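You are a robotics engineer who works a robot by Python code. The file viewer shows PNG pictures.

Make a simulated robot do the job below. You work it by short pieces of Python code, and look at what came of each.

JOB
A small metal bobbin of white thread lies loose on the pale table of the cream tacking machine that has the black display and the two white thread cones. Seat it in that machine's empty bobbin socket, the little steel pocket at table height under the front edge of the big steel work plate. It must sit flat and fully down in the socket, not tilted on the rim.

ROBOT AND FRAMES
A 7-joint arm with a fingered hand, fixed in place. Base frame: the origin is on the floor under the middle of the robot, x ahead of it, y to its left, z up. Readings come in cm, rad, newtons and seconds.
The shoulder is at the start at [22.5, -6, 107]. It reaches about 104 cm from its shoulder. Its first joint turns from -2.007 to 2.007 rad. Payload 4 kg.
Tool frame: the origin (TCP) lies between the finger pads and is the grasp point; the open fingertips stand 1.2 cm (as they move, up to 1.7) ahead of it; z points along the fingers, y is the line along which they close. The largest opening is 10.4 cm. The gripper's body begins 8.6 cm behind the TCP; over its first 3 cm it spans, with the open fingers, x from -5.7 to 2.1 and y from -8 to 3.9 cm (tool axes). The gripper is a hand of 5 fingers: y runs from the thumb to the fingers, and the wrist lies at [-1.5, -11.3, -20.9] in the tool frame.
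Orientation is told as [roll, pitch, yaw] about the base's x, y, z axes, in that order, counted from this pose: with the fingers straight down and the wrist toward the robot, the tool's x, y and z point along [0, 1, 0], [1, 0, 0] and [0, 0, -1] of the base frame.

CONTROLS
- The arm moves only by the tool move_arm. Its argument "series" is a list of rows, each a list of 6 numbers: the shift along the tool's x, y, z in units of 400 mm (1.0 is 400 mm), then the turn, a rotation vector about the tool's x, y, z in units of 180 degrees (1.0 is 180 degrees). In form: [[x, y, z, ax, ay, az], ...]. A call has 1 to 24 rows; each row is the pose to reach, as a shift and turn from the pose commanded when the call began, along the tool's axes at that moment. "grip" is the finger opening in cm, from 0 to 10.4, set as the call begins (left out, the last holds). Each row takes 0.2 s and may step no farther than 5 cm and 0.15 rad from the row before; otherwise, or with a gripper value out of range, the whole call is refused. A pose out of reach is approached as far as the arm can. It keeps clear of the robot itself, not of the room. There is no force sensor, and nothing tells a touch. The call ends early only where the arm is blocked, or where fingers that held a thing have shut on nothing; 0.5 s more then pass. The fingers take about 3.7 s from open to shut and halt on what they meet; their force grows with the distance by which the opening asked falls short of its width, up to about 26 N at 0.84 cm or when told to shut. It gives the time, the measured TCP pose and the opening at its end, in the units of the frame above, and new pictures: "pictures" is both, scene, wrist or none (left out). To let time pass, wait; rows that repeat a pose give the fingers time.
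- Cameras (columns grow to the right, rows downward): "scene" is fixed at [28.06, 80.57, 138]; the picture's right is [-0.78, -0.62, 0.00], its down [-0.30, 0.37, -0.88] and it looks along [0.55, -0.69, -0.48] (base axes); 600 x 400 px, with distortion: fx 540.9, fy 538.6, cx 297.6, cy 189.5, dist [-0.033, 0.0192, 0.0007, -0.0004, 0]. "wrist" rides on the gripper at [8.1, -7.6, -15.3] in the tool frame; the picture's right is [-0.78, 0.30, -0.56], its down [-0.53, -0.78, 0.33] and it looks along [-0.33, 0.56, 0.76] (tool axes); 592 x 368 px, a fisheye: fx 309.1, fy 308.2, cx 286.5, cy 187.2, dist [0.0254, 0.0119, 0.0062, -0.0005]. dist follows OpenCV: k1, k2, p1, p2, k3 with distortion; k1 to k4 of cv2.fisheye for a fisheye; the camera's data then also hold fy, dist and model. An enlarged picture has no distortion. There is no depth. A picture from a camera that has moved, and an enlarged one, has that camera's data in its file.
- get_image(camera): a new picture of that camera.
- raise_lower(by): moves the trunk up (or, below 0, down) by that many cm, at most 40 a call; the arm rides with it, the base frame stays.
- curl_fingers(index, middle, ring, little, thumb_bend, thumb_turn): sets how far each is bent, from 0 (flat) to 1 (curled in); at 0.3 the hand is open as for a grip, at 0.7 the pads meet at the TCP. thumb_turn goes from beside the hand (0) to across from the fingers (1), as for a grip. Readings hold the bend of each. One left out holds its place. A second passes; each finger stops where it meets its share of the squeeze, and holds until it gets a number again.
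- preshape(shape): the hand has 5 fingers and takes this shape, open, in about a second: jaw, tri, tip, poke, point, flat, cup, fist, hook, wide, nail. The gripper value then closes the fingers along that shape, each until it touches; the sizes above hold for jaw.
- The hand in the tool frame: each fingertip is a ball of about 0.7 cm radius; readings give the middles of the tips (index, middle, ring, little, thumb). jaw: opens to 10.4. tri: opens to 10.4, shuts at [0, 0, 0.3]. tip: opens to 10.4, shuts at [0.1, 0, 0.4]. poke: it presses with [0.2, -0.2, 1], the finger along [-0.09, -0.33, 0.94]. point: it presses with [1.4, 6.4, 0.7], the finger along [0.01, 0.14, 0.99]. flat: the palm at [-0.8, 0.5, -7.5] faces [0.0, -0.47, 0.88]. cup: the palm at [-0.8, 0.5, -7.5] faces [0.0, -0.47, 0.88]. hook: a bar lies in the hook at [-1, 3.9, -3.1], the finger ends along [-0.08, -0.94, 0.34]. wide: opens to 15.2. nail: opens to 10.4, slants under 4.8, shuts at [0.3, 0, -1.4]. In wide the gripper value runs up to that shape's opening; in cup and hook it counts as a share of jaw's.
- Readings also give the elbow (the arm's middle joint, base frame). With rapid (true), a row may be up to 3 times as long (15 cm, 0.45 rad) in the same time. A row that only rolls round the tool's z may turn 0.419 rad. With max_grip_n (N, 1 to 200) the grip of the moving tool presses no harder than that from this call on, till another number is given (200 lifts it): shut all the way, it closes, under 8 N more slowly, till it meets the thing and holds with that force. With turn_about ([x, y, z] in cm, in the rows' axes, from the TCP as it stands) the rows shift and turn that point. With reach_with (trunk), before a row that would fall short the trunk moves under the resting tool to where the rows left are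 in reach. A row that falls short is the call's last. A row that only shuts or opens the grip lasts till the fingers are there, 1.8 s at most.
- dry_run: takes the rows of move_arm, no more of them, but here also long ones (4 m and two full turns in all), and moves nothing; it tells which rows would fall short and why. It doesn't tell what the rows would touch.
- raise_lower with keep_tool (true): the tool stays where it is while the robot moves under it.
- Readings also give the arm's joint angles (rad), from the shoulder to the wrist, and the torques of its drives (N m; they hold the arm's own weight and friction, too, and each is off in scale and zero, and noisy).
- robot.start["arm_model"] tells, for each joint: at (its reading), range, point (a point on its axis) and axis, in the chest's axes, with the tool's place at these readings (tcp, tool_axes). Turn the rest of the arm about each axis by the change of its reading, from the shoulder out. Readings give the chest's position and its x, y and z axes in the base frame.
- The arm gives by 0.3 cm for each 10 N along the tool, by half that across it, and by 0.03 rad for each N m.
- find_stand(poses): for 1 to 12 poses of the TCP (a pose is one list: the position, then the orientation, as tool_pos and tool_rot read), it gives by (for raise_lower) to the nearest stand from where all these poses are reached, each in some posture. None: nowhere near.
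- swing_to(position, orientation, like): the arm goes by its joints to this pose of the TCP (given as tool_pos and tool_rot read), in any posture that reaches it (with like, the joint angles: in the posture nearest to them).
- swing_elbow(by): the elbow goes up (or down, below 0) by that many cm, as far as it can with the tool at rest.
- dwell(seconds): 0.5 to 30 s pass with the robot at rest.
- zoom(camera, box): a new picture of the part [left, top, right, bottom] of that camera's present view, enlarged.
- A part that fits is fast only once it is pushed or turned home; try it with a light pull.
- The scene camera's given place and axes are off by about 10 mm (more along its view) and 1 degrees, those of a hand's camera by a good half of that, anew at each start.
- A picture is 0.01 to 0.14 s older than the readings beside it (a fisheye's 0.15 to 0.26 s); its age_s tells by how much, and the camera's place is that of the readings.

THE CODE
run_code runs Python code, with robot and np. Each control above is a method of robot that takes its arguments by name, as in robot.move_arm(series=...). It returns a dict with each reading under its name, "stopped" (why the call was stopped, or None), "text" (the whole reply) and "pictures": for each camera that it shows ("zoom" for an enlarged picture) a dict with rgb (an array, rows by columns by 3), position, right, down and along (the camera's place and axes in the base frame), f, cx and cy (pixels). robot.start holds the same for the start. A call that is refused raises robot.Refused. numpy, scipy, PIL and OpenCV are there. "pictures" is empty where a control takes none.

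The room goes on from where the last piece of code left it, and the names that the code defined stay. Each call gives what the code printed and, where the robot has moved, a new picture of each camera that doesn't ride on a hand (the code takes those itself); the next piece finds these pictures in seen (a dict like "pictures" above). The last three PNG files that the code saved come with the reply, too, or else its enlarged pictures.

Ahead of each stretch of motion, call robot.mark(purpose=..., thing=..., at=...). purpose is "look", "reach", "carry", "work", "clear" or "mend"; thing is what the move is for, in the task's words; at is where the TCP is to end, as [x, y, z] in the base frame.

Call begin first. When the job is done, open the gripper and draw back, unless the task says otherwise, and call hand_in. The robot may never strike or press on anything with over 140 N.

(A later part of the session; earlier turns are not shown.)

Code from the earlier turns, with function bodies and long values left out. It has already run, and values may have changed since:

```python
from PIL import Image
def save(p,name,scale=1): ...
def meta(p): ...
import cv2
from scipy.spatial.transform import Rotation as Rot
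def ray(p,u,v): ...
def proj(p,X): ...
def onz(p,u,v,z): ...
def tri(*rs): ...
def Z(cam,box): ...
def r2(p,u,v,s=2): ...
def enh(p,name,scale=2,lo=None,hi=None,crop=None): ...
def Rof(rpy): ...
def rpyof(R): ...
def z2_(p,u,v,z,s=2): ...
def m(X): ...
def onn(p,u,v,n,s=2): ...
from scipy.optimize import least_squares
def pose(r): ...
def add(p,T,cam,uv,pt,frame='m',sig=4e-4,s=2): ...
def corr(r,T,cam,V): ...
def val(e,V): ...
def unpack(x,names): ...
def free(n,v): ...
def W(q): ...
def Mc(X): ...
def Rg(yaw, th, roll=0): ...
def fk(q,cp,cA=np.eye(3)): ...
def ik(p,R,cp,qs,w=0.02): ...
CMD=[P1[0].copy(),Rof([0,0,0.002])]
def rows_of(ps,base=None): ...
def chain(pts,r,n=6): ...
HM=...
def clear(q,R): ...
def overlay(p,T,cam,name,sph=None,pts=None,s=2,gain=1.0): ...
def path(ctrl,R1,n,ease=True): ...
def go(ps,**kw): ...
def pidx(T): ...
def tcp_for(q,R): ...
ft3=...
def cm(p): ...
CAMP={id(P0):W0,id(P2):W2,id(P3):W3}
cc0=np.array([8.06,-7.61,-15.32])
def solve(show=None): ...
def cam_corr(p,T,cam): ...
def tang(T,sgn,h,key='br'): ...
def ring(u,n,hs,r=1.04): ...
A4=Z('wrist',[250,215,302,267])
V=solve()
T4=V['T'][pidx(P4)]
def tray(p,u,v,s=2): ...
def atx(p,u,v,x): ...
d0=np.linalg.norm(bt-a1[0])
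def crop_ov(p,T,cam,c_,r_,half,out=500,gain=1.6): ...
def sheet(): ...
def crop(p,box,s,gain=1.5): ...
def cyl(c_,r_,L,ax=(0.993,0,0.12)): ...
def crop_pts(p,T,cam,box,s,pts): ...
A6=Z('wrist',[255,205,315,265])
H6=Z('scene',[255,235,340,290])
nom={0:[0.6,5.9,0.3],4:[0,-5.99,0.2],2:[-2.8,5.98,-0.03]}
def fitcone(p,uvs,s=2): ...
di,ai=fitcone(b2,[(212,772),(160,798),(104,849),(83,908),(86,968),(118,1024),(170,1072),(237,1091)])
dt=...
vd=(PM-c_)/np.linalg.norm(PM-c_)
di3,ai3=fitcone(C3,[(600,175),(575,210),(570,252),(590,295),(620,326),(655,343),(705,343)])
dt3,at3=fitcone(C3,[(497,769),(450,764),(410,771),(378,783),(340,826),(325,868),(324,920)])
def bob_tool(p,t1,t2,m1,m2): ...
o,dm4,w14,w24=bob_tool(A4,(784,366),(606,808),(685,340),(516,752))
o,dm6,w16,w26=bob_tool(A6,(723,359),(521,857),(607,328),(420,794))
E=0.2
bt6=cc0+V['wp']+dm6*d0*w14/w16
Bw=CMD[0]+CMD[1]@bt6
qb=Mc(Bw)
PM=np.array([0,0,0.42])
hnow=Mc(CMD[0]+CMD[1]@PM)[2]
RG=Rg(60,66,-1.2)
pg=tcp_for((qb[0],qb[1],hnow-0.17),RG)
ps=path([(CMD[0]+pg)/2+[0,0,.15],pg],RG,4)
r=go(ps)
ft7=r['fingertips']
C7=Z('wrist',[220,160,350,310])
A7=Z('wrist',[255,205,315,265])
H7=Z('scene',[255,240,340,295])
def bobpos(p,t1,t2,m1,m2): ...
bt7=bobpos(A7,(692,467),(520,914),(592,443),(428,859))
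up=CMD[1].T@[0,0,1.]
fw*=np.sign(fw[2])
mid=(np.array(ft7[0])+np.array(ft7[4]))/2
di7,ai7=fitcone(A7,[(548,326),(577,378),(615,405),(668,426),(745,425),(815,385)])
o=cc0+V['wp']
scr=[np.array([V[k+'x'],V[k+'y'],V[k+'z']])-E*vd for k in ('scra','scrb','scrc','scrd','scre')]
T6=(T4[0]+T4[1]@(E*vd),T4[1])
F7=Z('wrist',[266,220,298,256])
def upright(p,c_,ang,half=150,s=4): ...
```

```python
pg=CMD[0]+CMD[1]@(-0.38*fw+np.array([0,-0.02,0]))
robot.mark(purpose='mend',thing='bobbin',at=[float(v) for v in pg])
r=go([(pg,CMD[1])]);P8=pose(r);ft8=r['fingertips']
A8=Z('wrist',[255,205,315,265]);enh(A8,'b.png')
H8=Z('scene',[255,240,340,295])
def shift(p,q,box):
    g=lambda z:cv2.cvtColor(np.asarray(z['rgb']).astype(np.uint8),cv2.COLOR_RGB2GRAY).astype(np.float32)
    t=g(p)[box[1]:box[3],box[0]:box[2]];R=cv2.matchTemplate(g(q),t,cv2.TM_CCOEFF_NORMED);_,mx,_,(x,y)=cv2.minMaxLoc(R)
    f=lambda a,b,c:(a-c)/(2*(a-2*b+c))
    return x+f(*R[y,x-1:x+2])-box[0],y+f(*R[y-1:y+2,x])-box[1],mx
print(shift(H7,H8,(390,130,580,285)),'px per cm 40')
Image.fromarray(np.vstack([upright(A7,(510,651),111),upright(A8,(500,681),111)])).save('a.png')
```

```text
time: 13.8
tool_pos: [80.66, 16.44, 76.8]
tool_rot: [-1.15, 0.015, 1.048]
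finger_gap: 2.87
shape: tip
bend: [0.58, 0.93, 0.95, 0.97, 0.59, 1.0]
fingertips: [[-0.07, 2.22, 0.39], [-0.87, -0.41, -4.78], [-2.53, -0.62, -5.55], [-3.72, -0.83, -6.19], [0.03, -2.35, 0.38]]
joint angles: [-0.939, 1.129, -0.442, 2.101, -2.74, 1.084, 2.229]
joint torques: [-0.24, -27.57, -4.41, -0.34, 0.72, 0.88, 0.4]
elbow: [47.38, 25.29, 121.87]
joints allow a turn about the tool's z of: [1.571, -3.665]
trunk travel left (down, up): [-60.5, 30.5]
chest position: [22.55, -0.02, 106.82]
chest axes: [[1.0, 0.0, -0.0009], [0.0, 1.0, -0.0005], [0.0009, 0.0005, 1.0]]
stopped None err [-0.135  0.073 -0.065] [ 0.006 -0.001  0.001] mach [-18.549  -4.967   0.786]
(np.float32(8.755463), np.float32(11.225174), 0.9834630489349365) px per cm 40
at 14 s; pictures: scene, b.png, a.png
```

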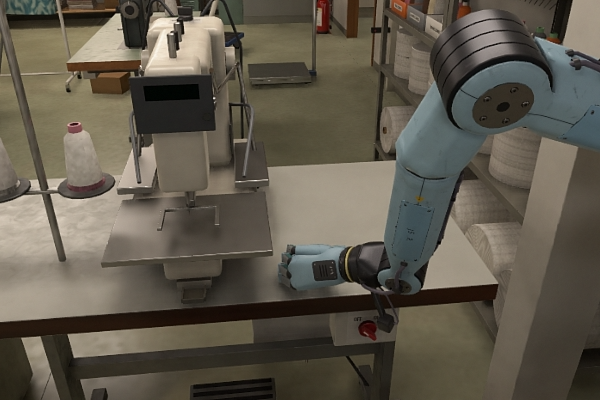

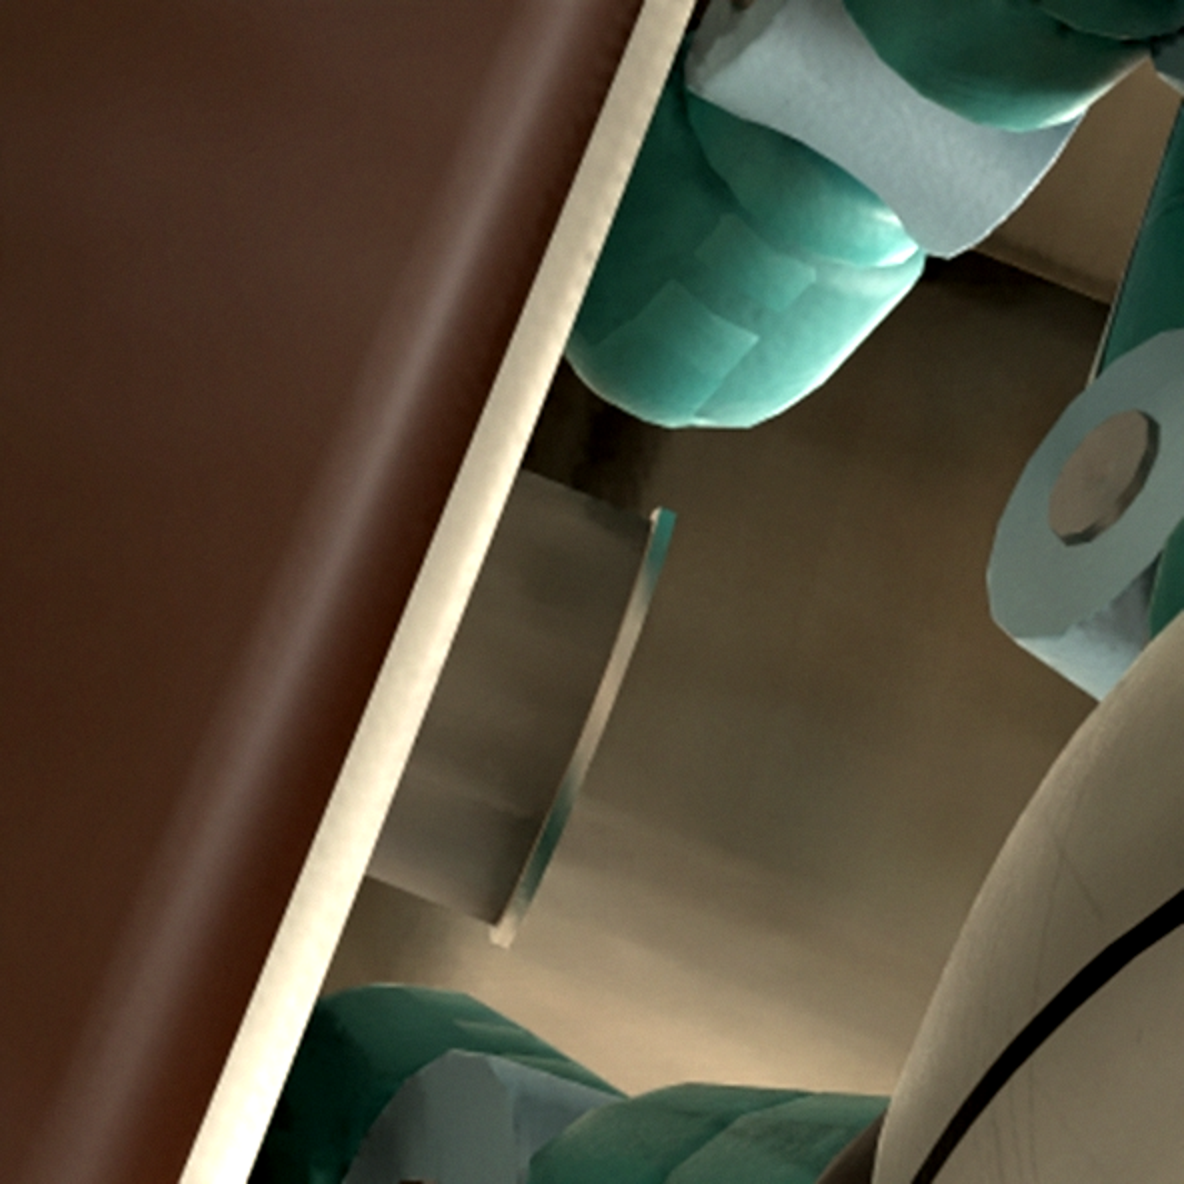

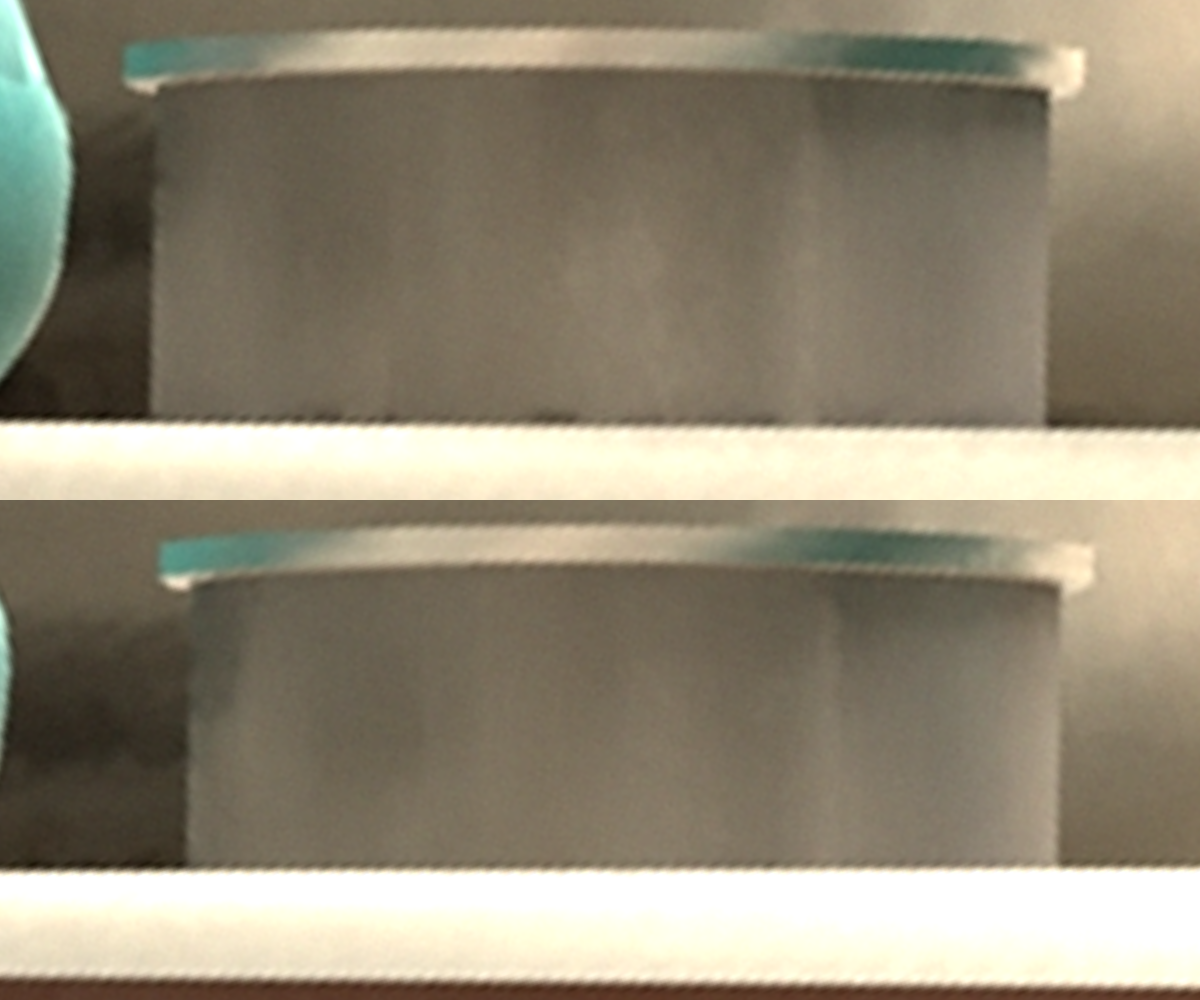

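```python
bt8=bobpos(A8,(677,514),(511,948),(585,494),(435,902));print(bt8,(bt8-mid)@fw,(bt8-mid)@up)
robot.mark(purpose='mend',thing='bobbin',at=[float(v) for v in CMD[0]])
r=go([(CMD[0],CMD[1])],grip=1.7,max_grip_n=3);P9=pose(r);ft9=r['fingertips']
A9=Z('wrist',[255,205,315,265]);enh(A9,'b.png')
```

```text
depth 20.398026534453408 20.381679993869195
[-0.386  0.047  0.537] 0.28723193175361206 0.26995204280012935
time: 15.0
tool_pos: [80.64, 16.44, 76.82]
tool_rot: [-1.15, 0.015, 1.048]
finger_gap: 1.77
shape: tip
bend: [0.63, 0.96, 0.98, 0.99, 0.63, 1.0]
fingertips: [[0.11, 1.62, 0.47], [-0.89, -0.22, -5.19], [-2.48, -0.64, -5.99], [-3.54, -0.66, -6.54], [-0.01, -1.61, 0.26]]
joint angles: [-0.941, 1.129, -0.442, 2.103, -2.74, 1.084, 2.229]
joint torques: [0.34, -26.85, -4.88, -0.45, 0.64, 0.79, 0.46]
elbow: [47.38, 25.29, 121.87]
joints allow a turn about the tool's z of: [1.571, -3.665]
trunk travel left (down, up): [-60.5, 30.5]
chest position: [22.55, -0.02, 106.82]
chest axes: [[1.0, 0.0, -0.0009], [0.0, 1.0, -0.0005], [0.0009, 0.0005, 1.0]]
stopped None err [-0.155  0.073 -0.045] [ 0.006 -0.001  0.001] mach [-18.563  -4.952   0.806]
at 15 s; pictures: scene, b.png
```

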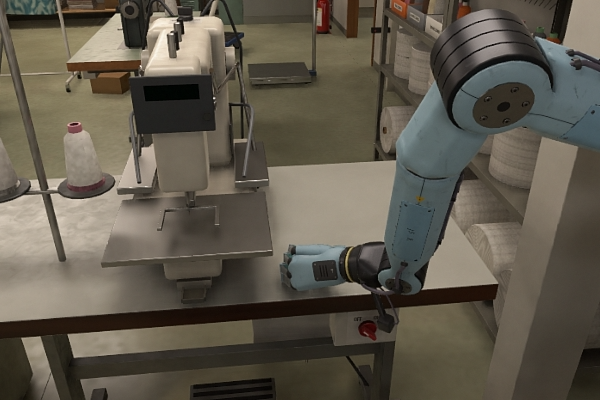

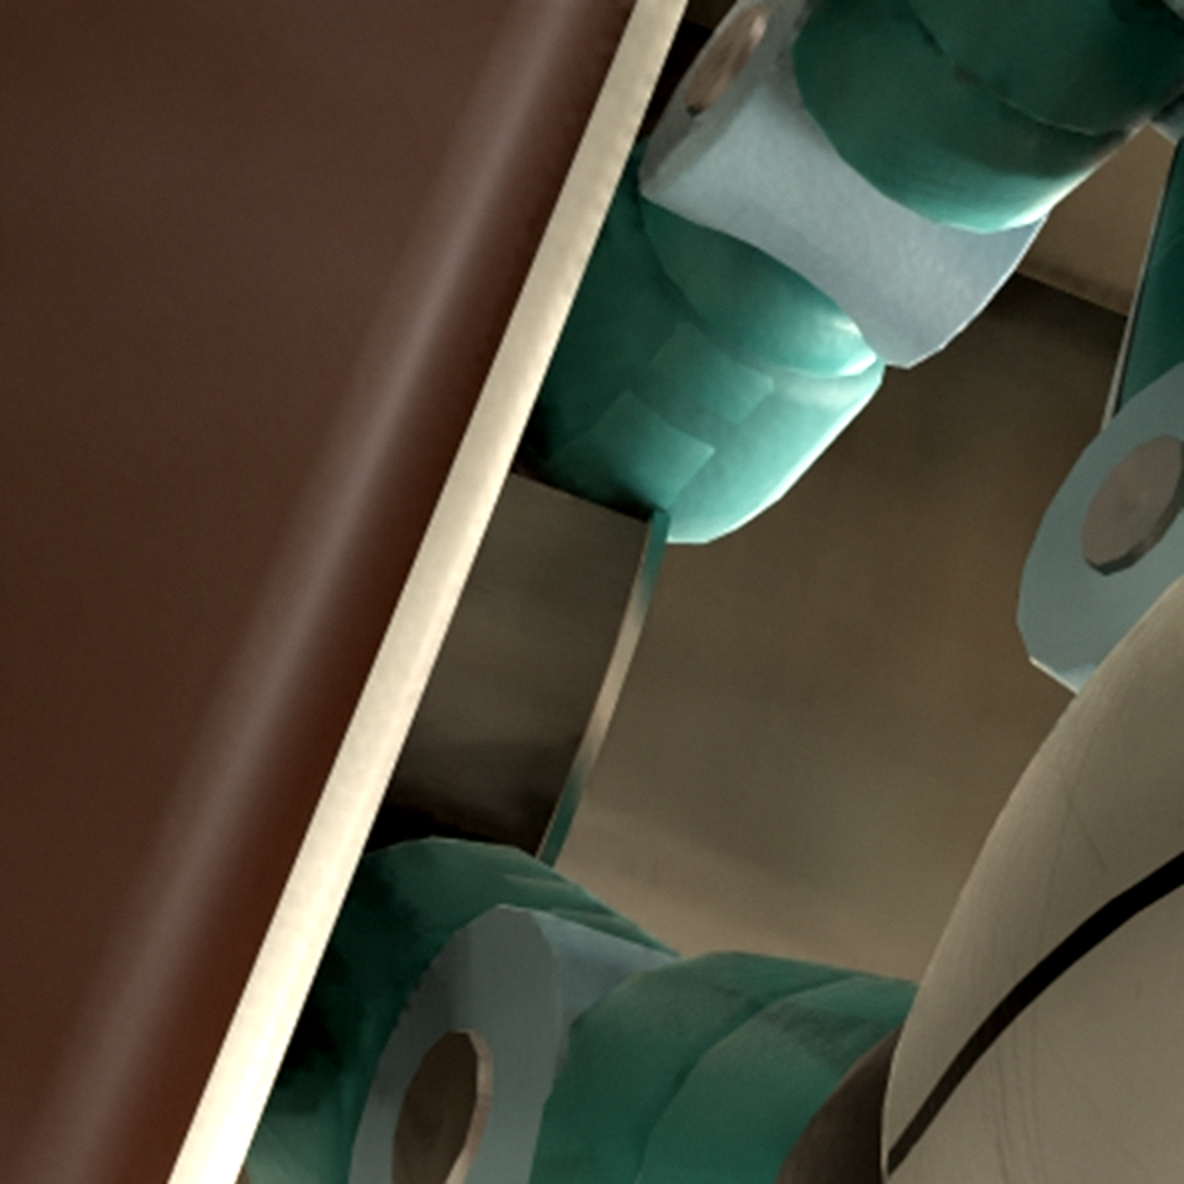

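```python
q9=Mc(CMD[0]);pl=W(q9+[0,1.2,2.2])
ps=path([W(q9+[0,0,1.6]),pl],CMD[1],4)
robot.mark(purpose='carry',thing='bobbin',at=[float(v) for v in pl])
r=go(ps);P10=pose(r);ft10=r['fingertips']
A10=Z('wrist',[255,205,315,265]);enh(A10,'b.png')
```

```text
time: 16.3
tool_pos: [79.64, 17.26, 78.89]
tool_rot: [-1.15, 0.015, 1.048]
finger_gap: 1.8
shape: tip
bend: [0.63, 0.97, 0.99, 0.99, 0.63, 1.0]
fingertips: [[0.11, 1.62, 0.47], [-0.91, -0.33, -5.3], [-2.43, -0.59, -6.15], [-3.54, -0.66, -6.54], [-0.01, -1.61, 0.26]]
joint angles: [-0.963, 1.072, -0.44, 2.136, -2.726, 1.063, 2.203]
joint torques: [-0.16, -27.92, -5.04, -0.93, 0.85, 1.06, 0.35]
elbow: [46.41, 24.72, 124.05]
joints allow a turn about the tool's z of: [1.571, -3.84]
trunk travel left (down, up): [-60.5, 30.5]
chest position: [22.55, -0.02, 106.82]
chest axes: [[1.0, 0.0, -0.0009], [0.0, 1.0, -0.0005], [0.0009, 0.0005, 1.0]]
stopped None err [-0.301  0.05  -0.175] [ 0.006 -0.001  0.001] mach [-18.682  -3.665   2.876]
at 16 s; pictures: scene, b.png
```

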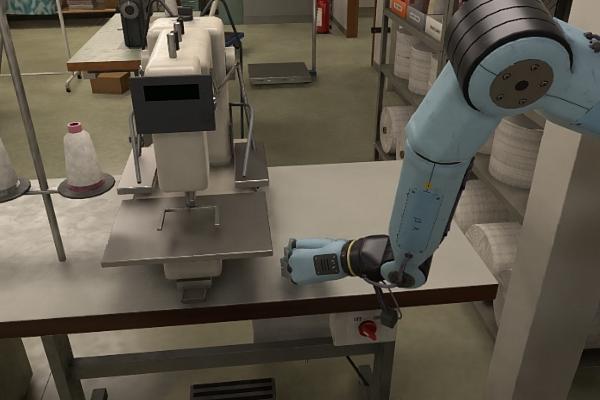

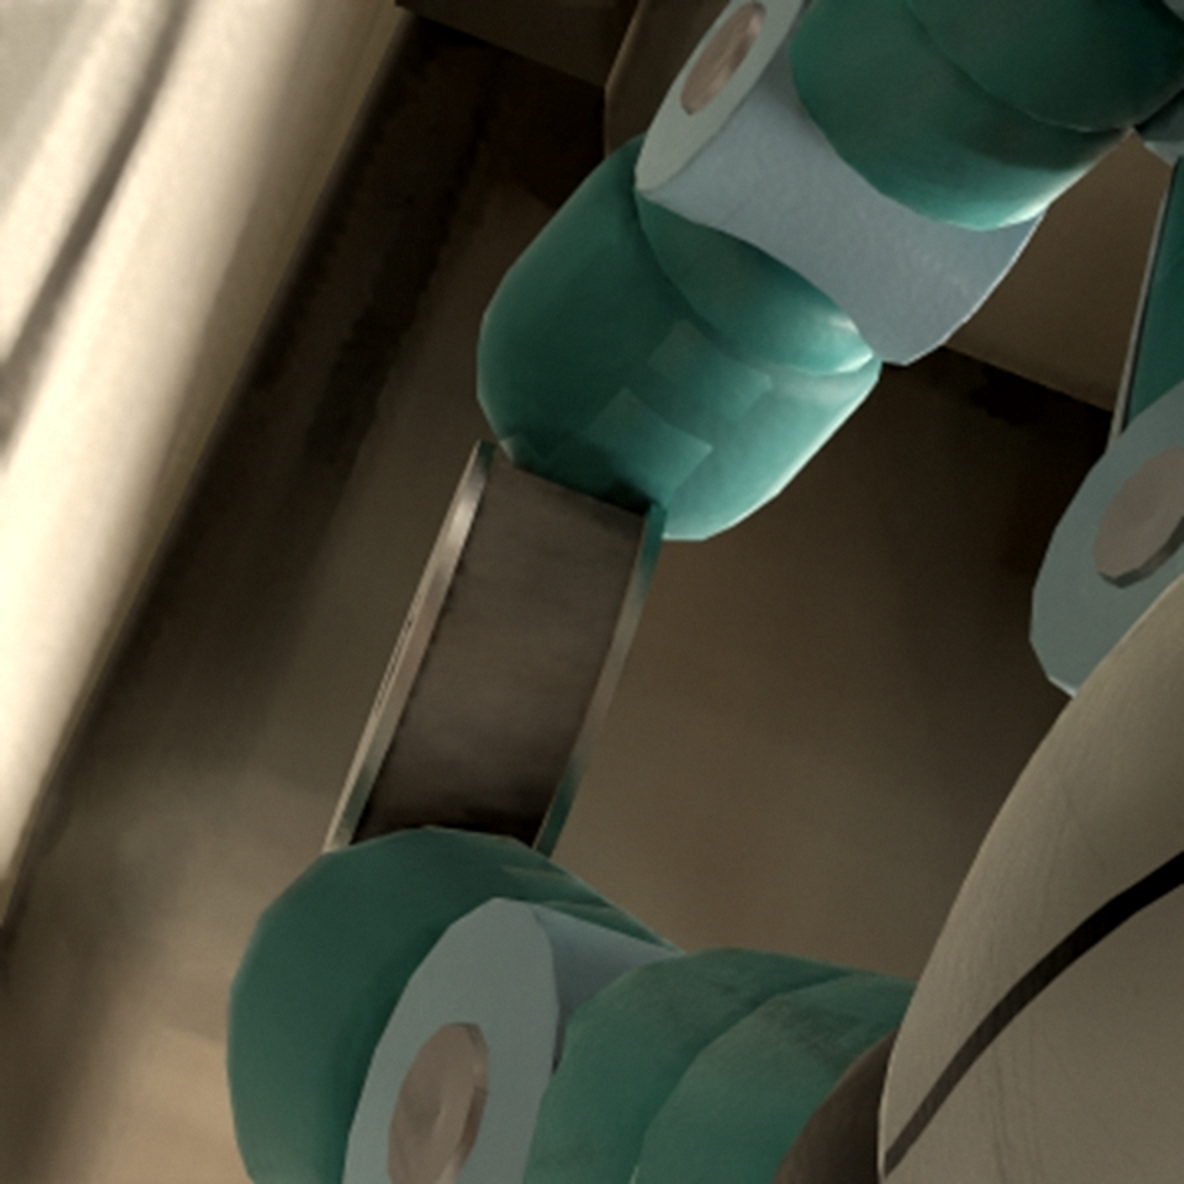

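```python
HM['middle']=chain([(-.9,-.3,-5.2),(-1,.4,-3.6),(-1,3.1,-3.8),(-1.1,2.9,-7.8)],0.95)
BT=np.array([-0.33,0.08,0.45])   # top centre of the held bobbin in the tool frame
RG=CMD[1].copy()
def tcp_b(q): return W(q)-RG@BT
pp=tcp_b((-0.1,0.6,2.5))
ps=path([W((-18.5,4.5,2.7)),W((-9,2.5,2.6)),W((-2,2.3,2.6)),pp],RG,14)
for p,R in ps: print(Mc(p),clear(Mc(p),R))
pf=tcp_b((0,0.15,1.98));print('final',Mc(pf),clear(Mc(pf),RG))
d2=robot.dry_run(series=rows_of(ps+[(pf,RG)]))['text'];print(d2)
mn=min([min(list(clear(Mc(p),R).values())+[9]) for p,R in ps]);print(mn)
if 'every row' in d2 and mn>0.85:
    robot.mark(purpose='carry',thing='bobbin',at=[float(v) for v in pp])
    r=go(ps);P11=pose(r);ft11=r['fingertips']
    C11=Z('wrist',[215,150,345,320]);CAMP[id(P11)]=C11;enh(C11,'a.png')
    SP=[W((su*1.79,n,h)) for su in (1,-1) for n,h in ((2,0),(2,.89),(-1.7,.89))]+[W((su*2.99,-1.7,h)) for su in (1,-1) for h in (0,1.99)]
    overlay(C11,CMD,'w','b.png',None,SP,gain=1.6)
    H11=Z('scene',[160,240,260,310]);enh(H11,'c.png')
```

```text
[-18.484  -3.282   3.024] {'little-plate': 2.3, 'ring-plate': 2.2}
[-18.337  -2.23    2.977] {'little-plate': 2.2, 'ring-plate': 2.1}
[-17.869  -0.89    2.913] {'little-plate': 1.9, 'ring-plate': 1.8}
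[-16.842   0.468   2.838] {'little-plate': 1.8, 'ring-plate': 1.8}
[-15.228   1.507   2.768] {'little-plate': 2.0, 'ring-plate': 2.1}
[-13.252   2.121   2.711] {'little-plate': 2.1, 'ring-plate': 2.3}
[-11.127   2.403   2.666] {'little-plate': 2.3}
[-8.984  2.462  2.628] {'little-plate': 2.4}
[-6.912  2.377  2.595] {'little-plate': 2.3}
[-4.991  2.201  2.562] {'little-plate': 2.2, 'ring-plate': 2.5}
[-3.295  1.968  2.526] {'little-plate': 2.0, 'ring-plate': 2.3}
[-1.897  1.694  2.484] {'little-plate': 1.7, 'ring-plate': 2.2}
[-0.878  1.391  2.434] {'little-plate': 1.4, 'ring-plate': 2.1}
[-0.318  1.107  2.383] {'little-plate': 1.2, 'ring-plate': 2.0}
final [-0.218  0.657  1.863] {'little-plate': 1.1, 'ring-plate': 2.2}
every row is in reach
fingertips at the last pose, as now bent (base frame): [[90.4, 34.6, 77.6], [85.3, 35.5, 80.9], [85.1, 35.3, 82.6], [85.1, 35.2, 83.9], [88.8, 31.9, 77.8]]
1.2
time: 19.5
tool_pos: [89.07, 33.8, 78.39]
tool_rot: [-1.15, 0.017, 1.048]
finger_gap: 1.8
shape: tip
bend: [0.63, 0.97, 0.99, 0.99, 0.63, 1.0]
fingertips: [[0.11, 1.62, 0.47], [-0.91, -0.33, -5.3], [-2.43, -0.59, -6.15], [-3.54, -0.66, -6.54], [-0.01, -1.61, 0.26]]
joint angles: [-1.026, 1.203, -0.445, 1.573, -2.396, 0.661, 1.876]
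joint torques: [0.55, -32.17, -5.66, -4.68, 0.29, 1.28, 0.44]
elbow: [45.49, 27.89, 118.92]
joints allow a turn about the tool's z of: [2.094, -2.269]
trunk travel left (down, up): [-60.5, 30.5]
chest position: [22.59, 0.15, 106.95]
chest axes: [[1.0, 0.0, -0.001], [0.0, 1.0, -0.0007], [0.001, 0.0007, 1.0]]
stopped None err [-0.084  0.123 -0.008] [ 0.004 -0.     0.001] mach [-0.289  1.253  2.376]
at 20 s; pictures: scene, a.png, b.png, c.png
```

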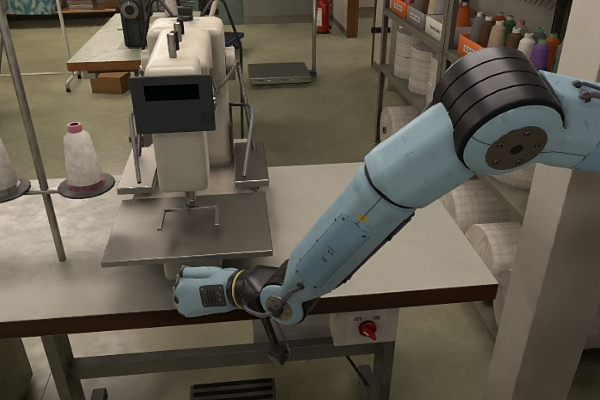

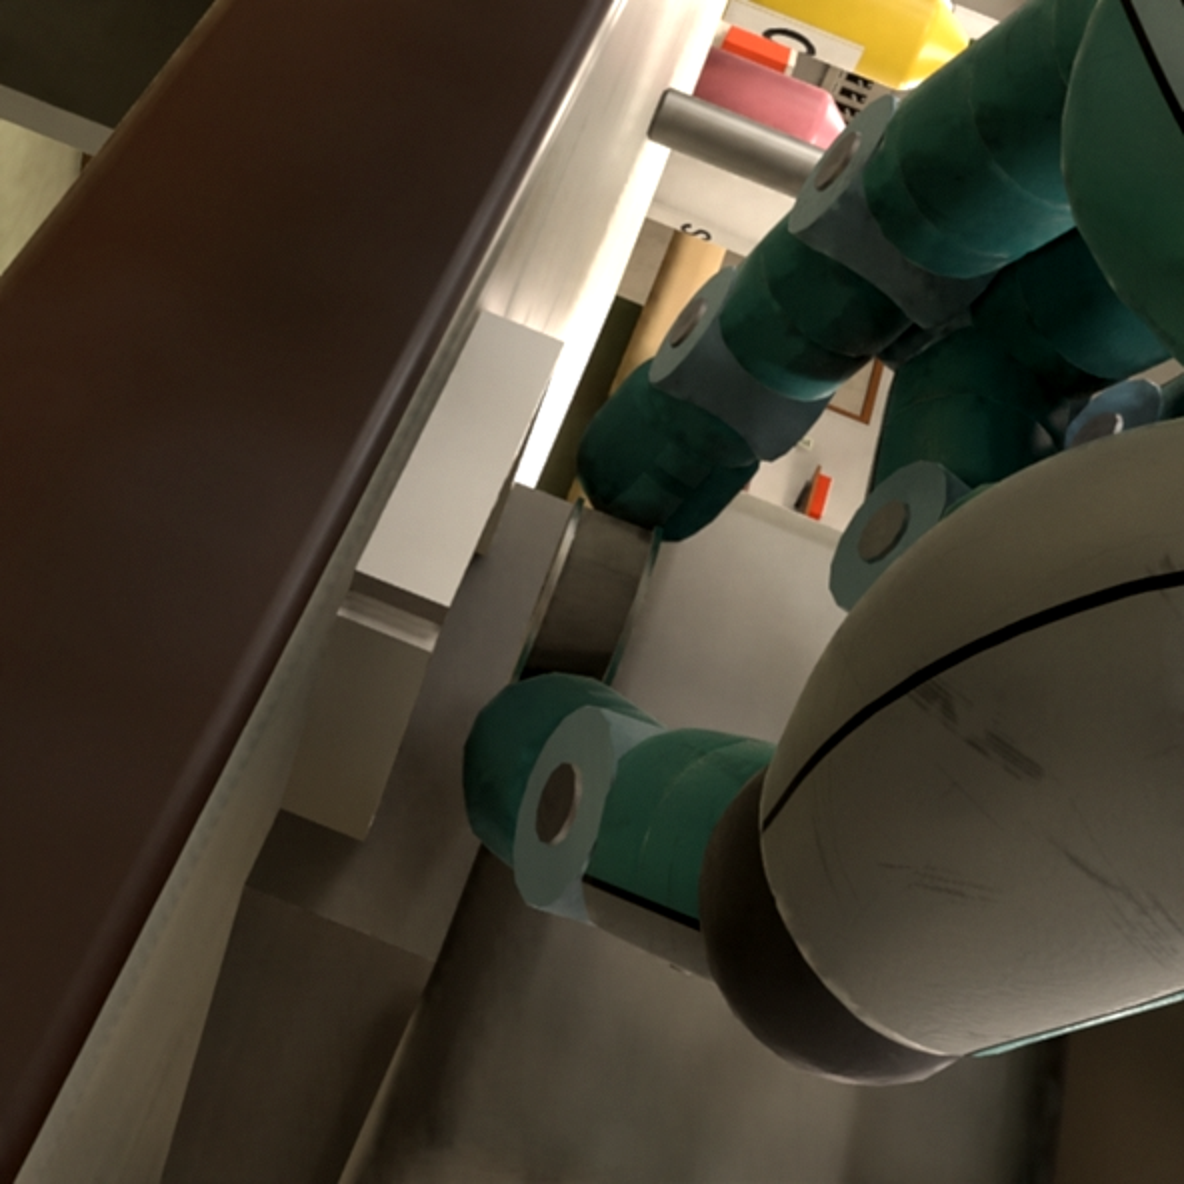

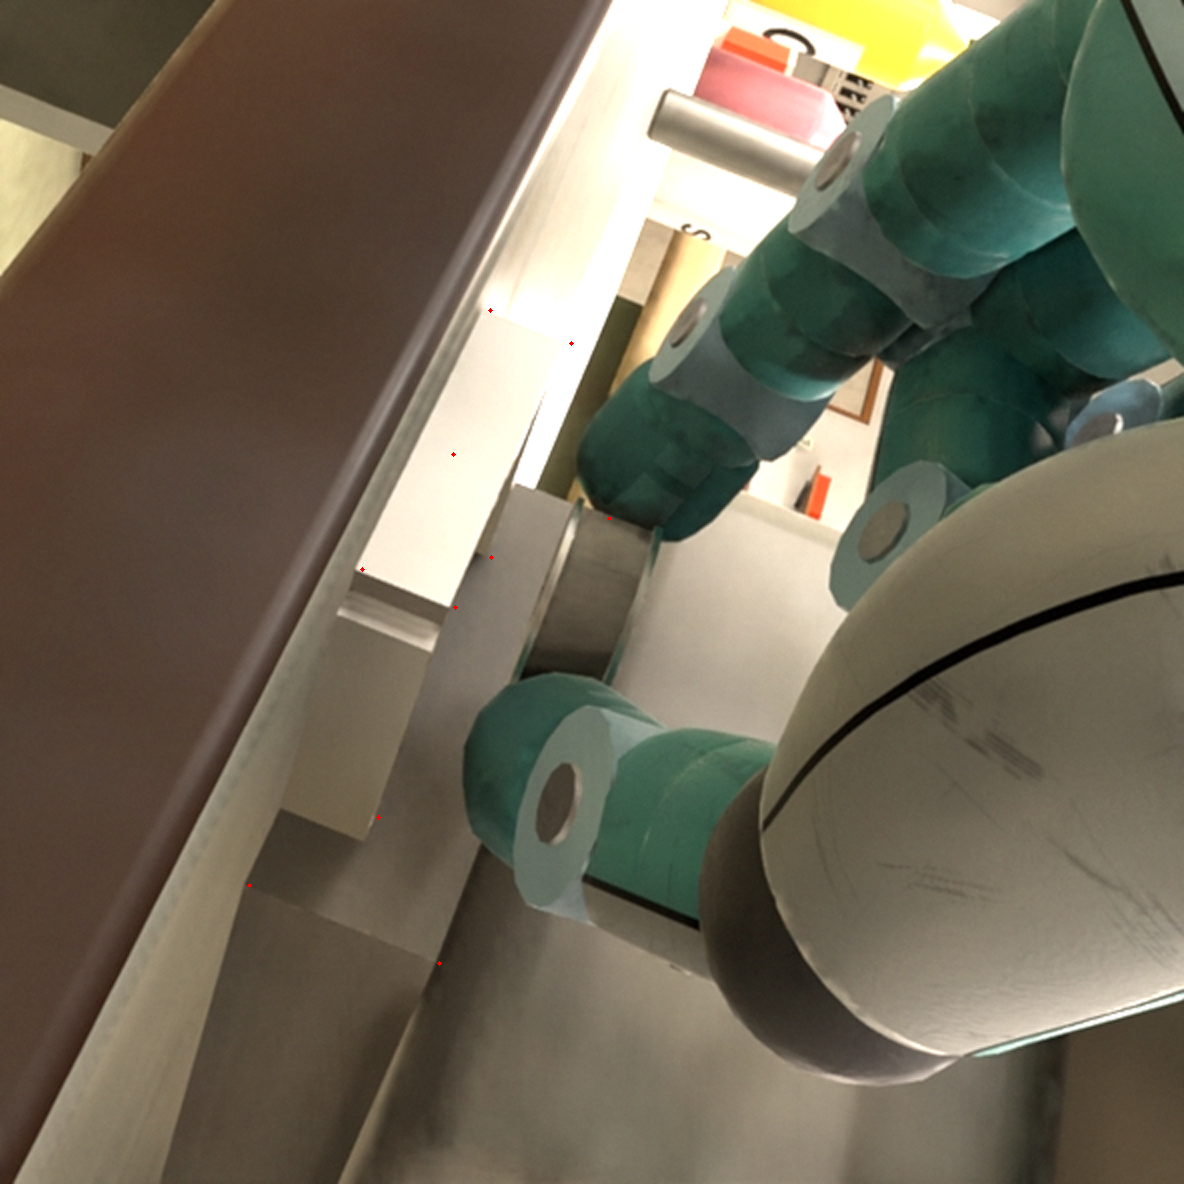

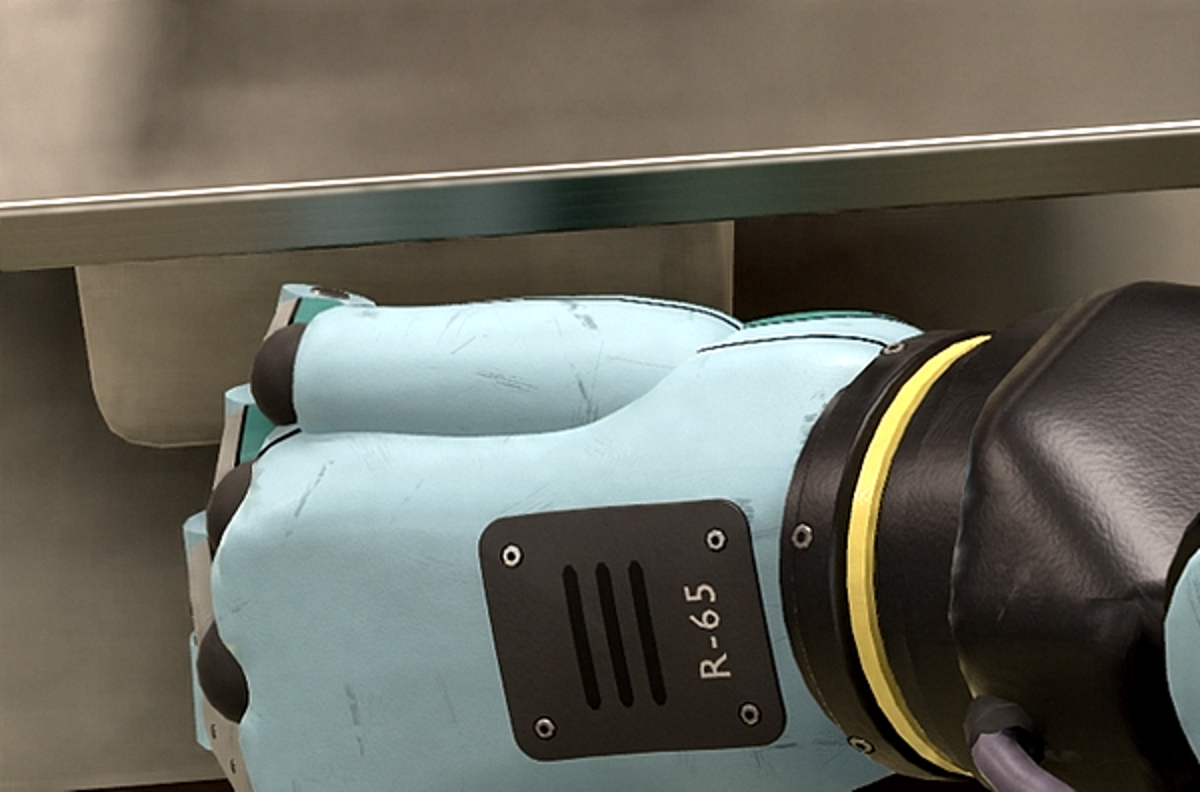

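```python
def pnp(wobs,sobs,T):
    def f(x):
        TT=(T[0]+x[:3],Rot.from_rotvec(x[3:]).as_matrix()@T[1]);out=[x[:3]/.3,x[3:]/.006]
        for p,uv,q in wobs: out.append(((proj(cam_corr(p,TT,'w'),W(q))[0]+.5)*2-.5-uv)/1.5)
        for p,uv,q in sobs: out.append(((proj(cam_corr(p,TT,'s'),TT[0]+TT[1]@q)[0]+.5)*2-.5-uv)/4)
        return np.concatenate(out)
    s=least_squares(f,np.zeros(6),diff_step=None,x_scale='jac');print(s.x,np.round(s.fun[6:],1))
    return T[0]+s.x[:3],Rot.from_rotvec(s.x[3:]).as_matrix()@T[1]
sw,sf,rim,bw,bh=[V[k] for k in ('sw','sf','rim','bw','bh')]
wobs=[(C11,(482,310),(sw,sf,0)),(C11,(563,342),(sw,sf,rim)),(C11,(356,569),(-sw,sf,0)),(C11,(449,606),(-sw,sf,rim)),(C11,(244,886),(-bw,-1.7,0)),(C11,(433,963),(-bw,-1.7,bh)),(C11,(658,115),(V['rodx'],V['rody'],0))]
sobs=[(H11,uv,q) for uv,q in zip([(512,555),(715,539),(545,727),(750,714),(802,537)],scr)]
T11=pnp(wobs,sobs,CMD)
print('bobbin top',Mc(T11[0]+T11[1]@BT),'tips',[Mc(T11[0]+T11[1]@np.array(ft11[i])) for i in (0,4)])
A11=Z('wrist',[255,205,315,265]);enh(A11,'a.png')
qq=Mc(T11[0]+T11[1]@BT)
overlay(A11,T11,'w','b.png',[(np.array(ft11[0]),.8),(np.array(ft11[4]),.87)],ring(qq[0],qq[1],(qq[2],qq[2]-.9)),gain=2)
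```

```text
[-0.209  0.034  0.07   0.007  0.001  0.002] [-0.3  1.6 -0.5  1.7  0.  -0.3 -0.4 -0.3  1.6 -2.2  1.8 -2.7 -3.   2.
 -2.  -0.1 -1.9 -0.1 -2.2  0.3 -2.5  0.1 -1.8 -0.5]
bobbin top [-0.222  0.773  2.568] tips [array([1.22 , 1.321, 2.136]), array([-1.936,  0.635,  2.38 ])]
at 20 s; pictures: a.png, b.png
```

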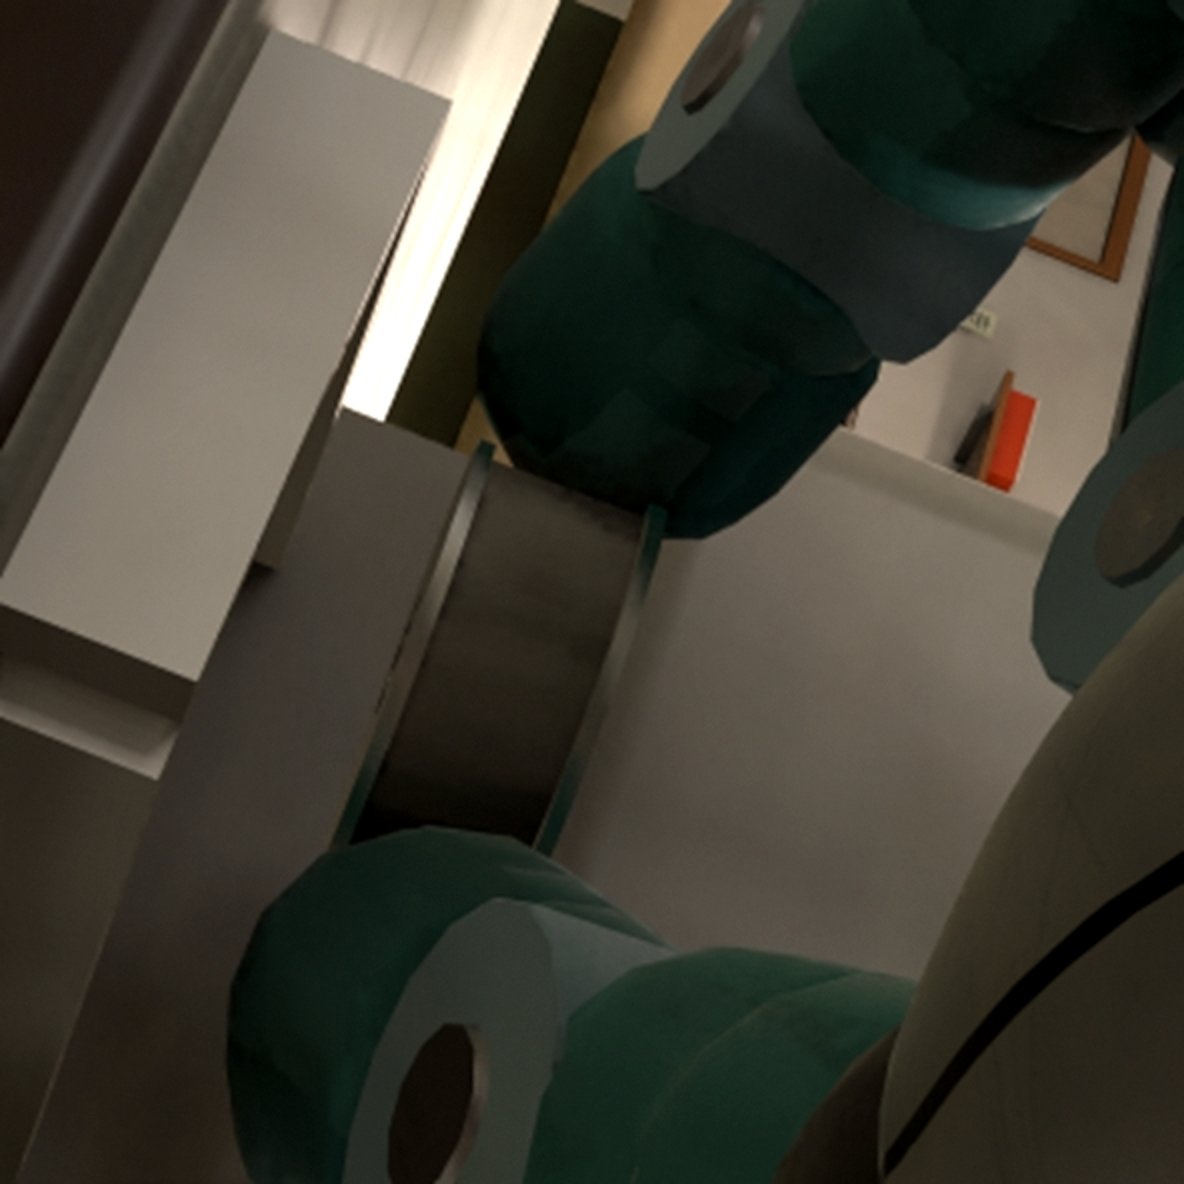

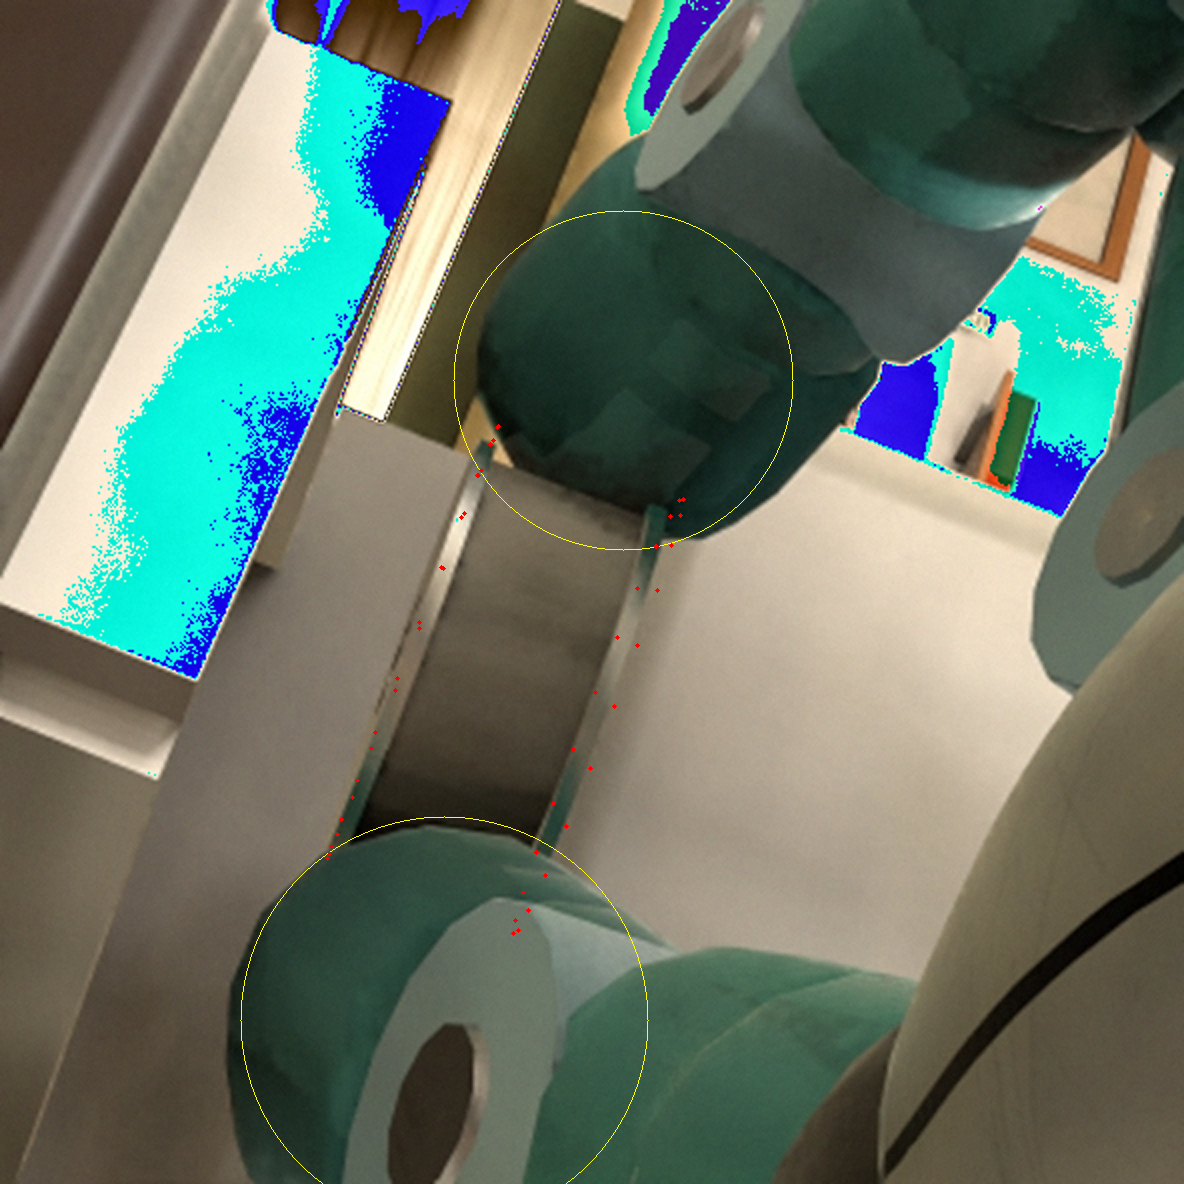

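```python
CMD[0],CMD[1]=T11[0].copy(),T11[1].copy();RG=CMD[1].copy()
pf=tcp_b((0.02,0.05,1.9));print(pf-CMD[0],clear(Mc(pf),RG))
ps=path([tcp_b((0,0.1,2.4)),pf],RG,4)
robot.mark(purpose='carry',thing='bobbin',at=[float(v) for v in pf])
r=go(ps);P12=pose(r);ft12=r['fingertips']
C12=Z('wrist',[215,150,345,320]);overlay(C12,CMD,'w','a.png',None,SP+ring(0,0,(1.0,1.9)),gain=1.6)
H12=Z('scene',[160,240,260,310]);overlay(H12,CMD,'s','b.png',None,[CMD[0]+CMD[1]@x for x in scr],gain=1.5)
```

```text
[ 0.684 -0.336 -0.668] {'little-plate': 1.1, 'ring-plate': 2.2}
time: 20.6
tool_pos: [89.59, 33.46, 77.81]
tool_rot: [-1.15, 0.017, 1.048]
finger_gap: 1.77
shape: tip
bend: [0.63, 0.97, 0.99, 0.99, 0.63, 1.0]
fingertips: [[0.14, 1.57, 0.33], [-0.91, -0.33, -5.3], [-2.43, -0.59, -6.15], [-3.54, -0.66, -6.54], [-0.01, -1.61, 0.26]]
joint angles: [-1.019, 1.222, -0.456, 1.557, -2.409, 0.656, 1.895]
joint torques: [0.77, -32.05, -5.69, -4.48, 0.38, 1.1, 0.44]
elbow: [45.53, 28.05, 118.29]
joints allow a turn about the tool's z of: [2.094, -2.094]
trunk travel left (down, up): [-60.5, 30.5]
chest position: [22.59, 0.15, 106.91]
chest axes: [[1.0, 0.0, -0.001], [0.0, 1.0, -0.0007], [0.001, 0.0007, 1.0]]
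stopped None err [-0.039  0.085  0.011] [-0.003 -0.001 -0.001] mach [-0.165  0.644  1.796]
at 21 s; pictures: scene, a.png, b.png
```

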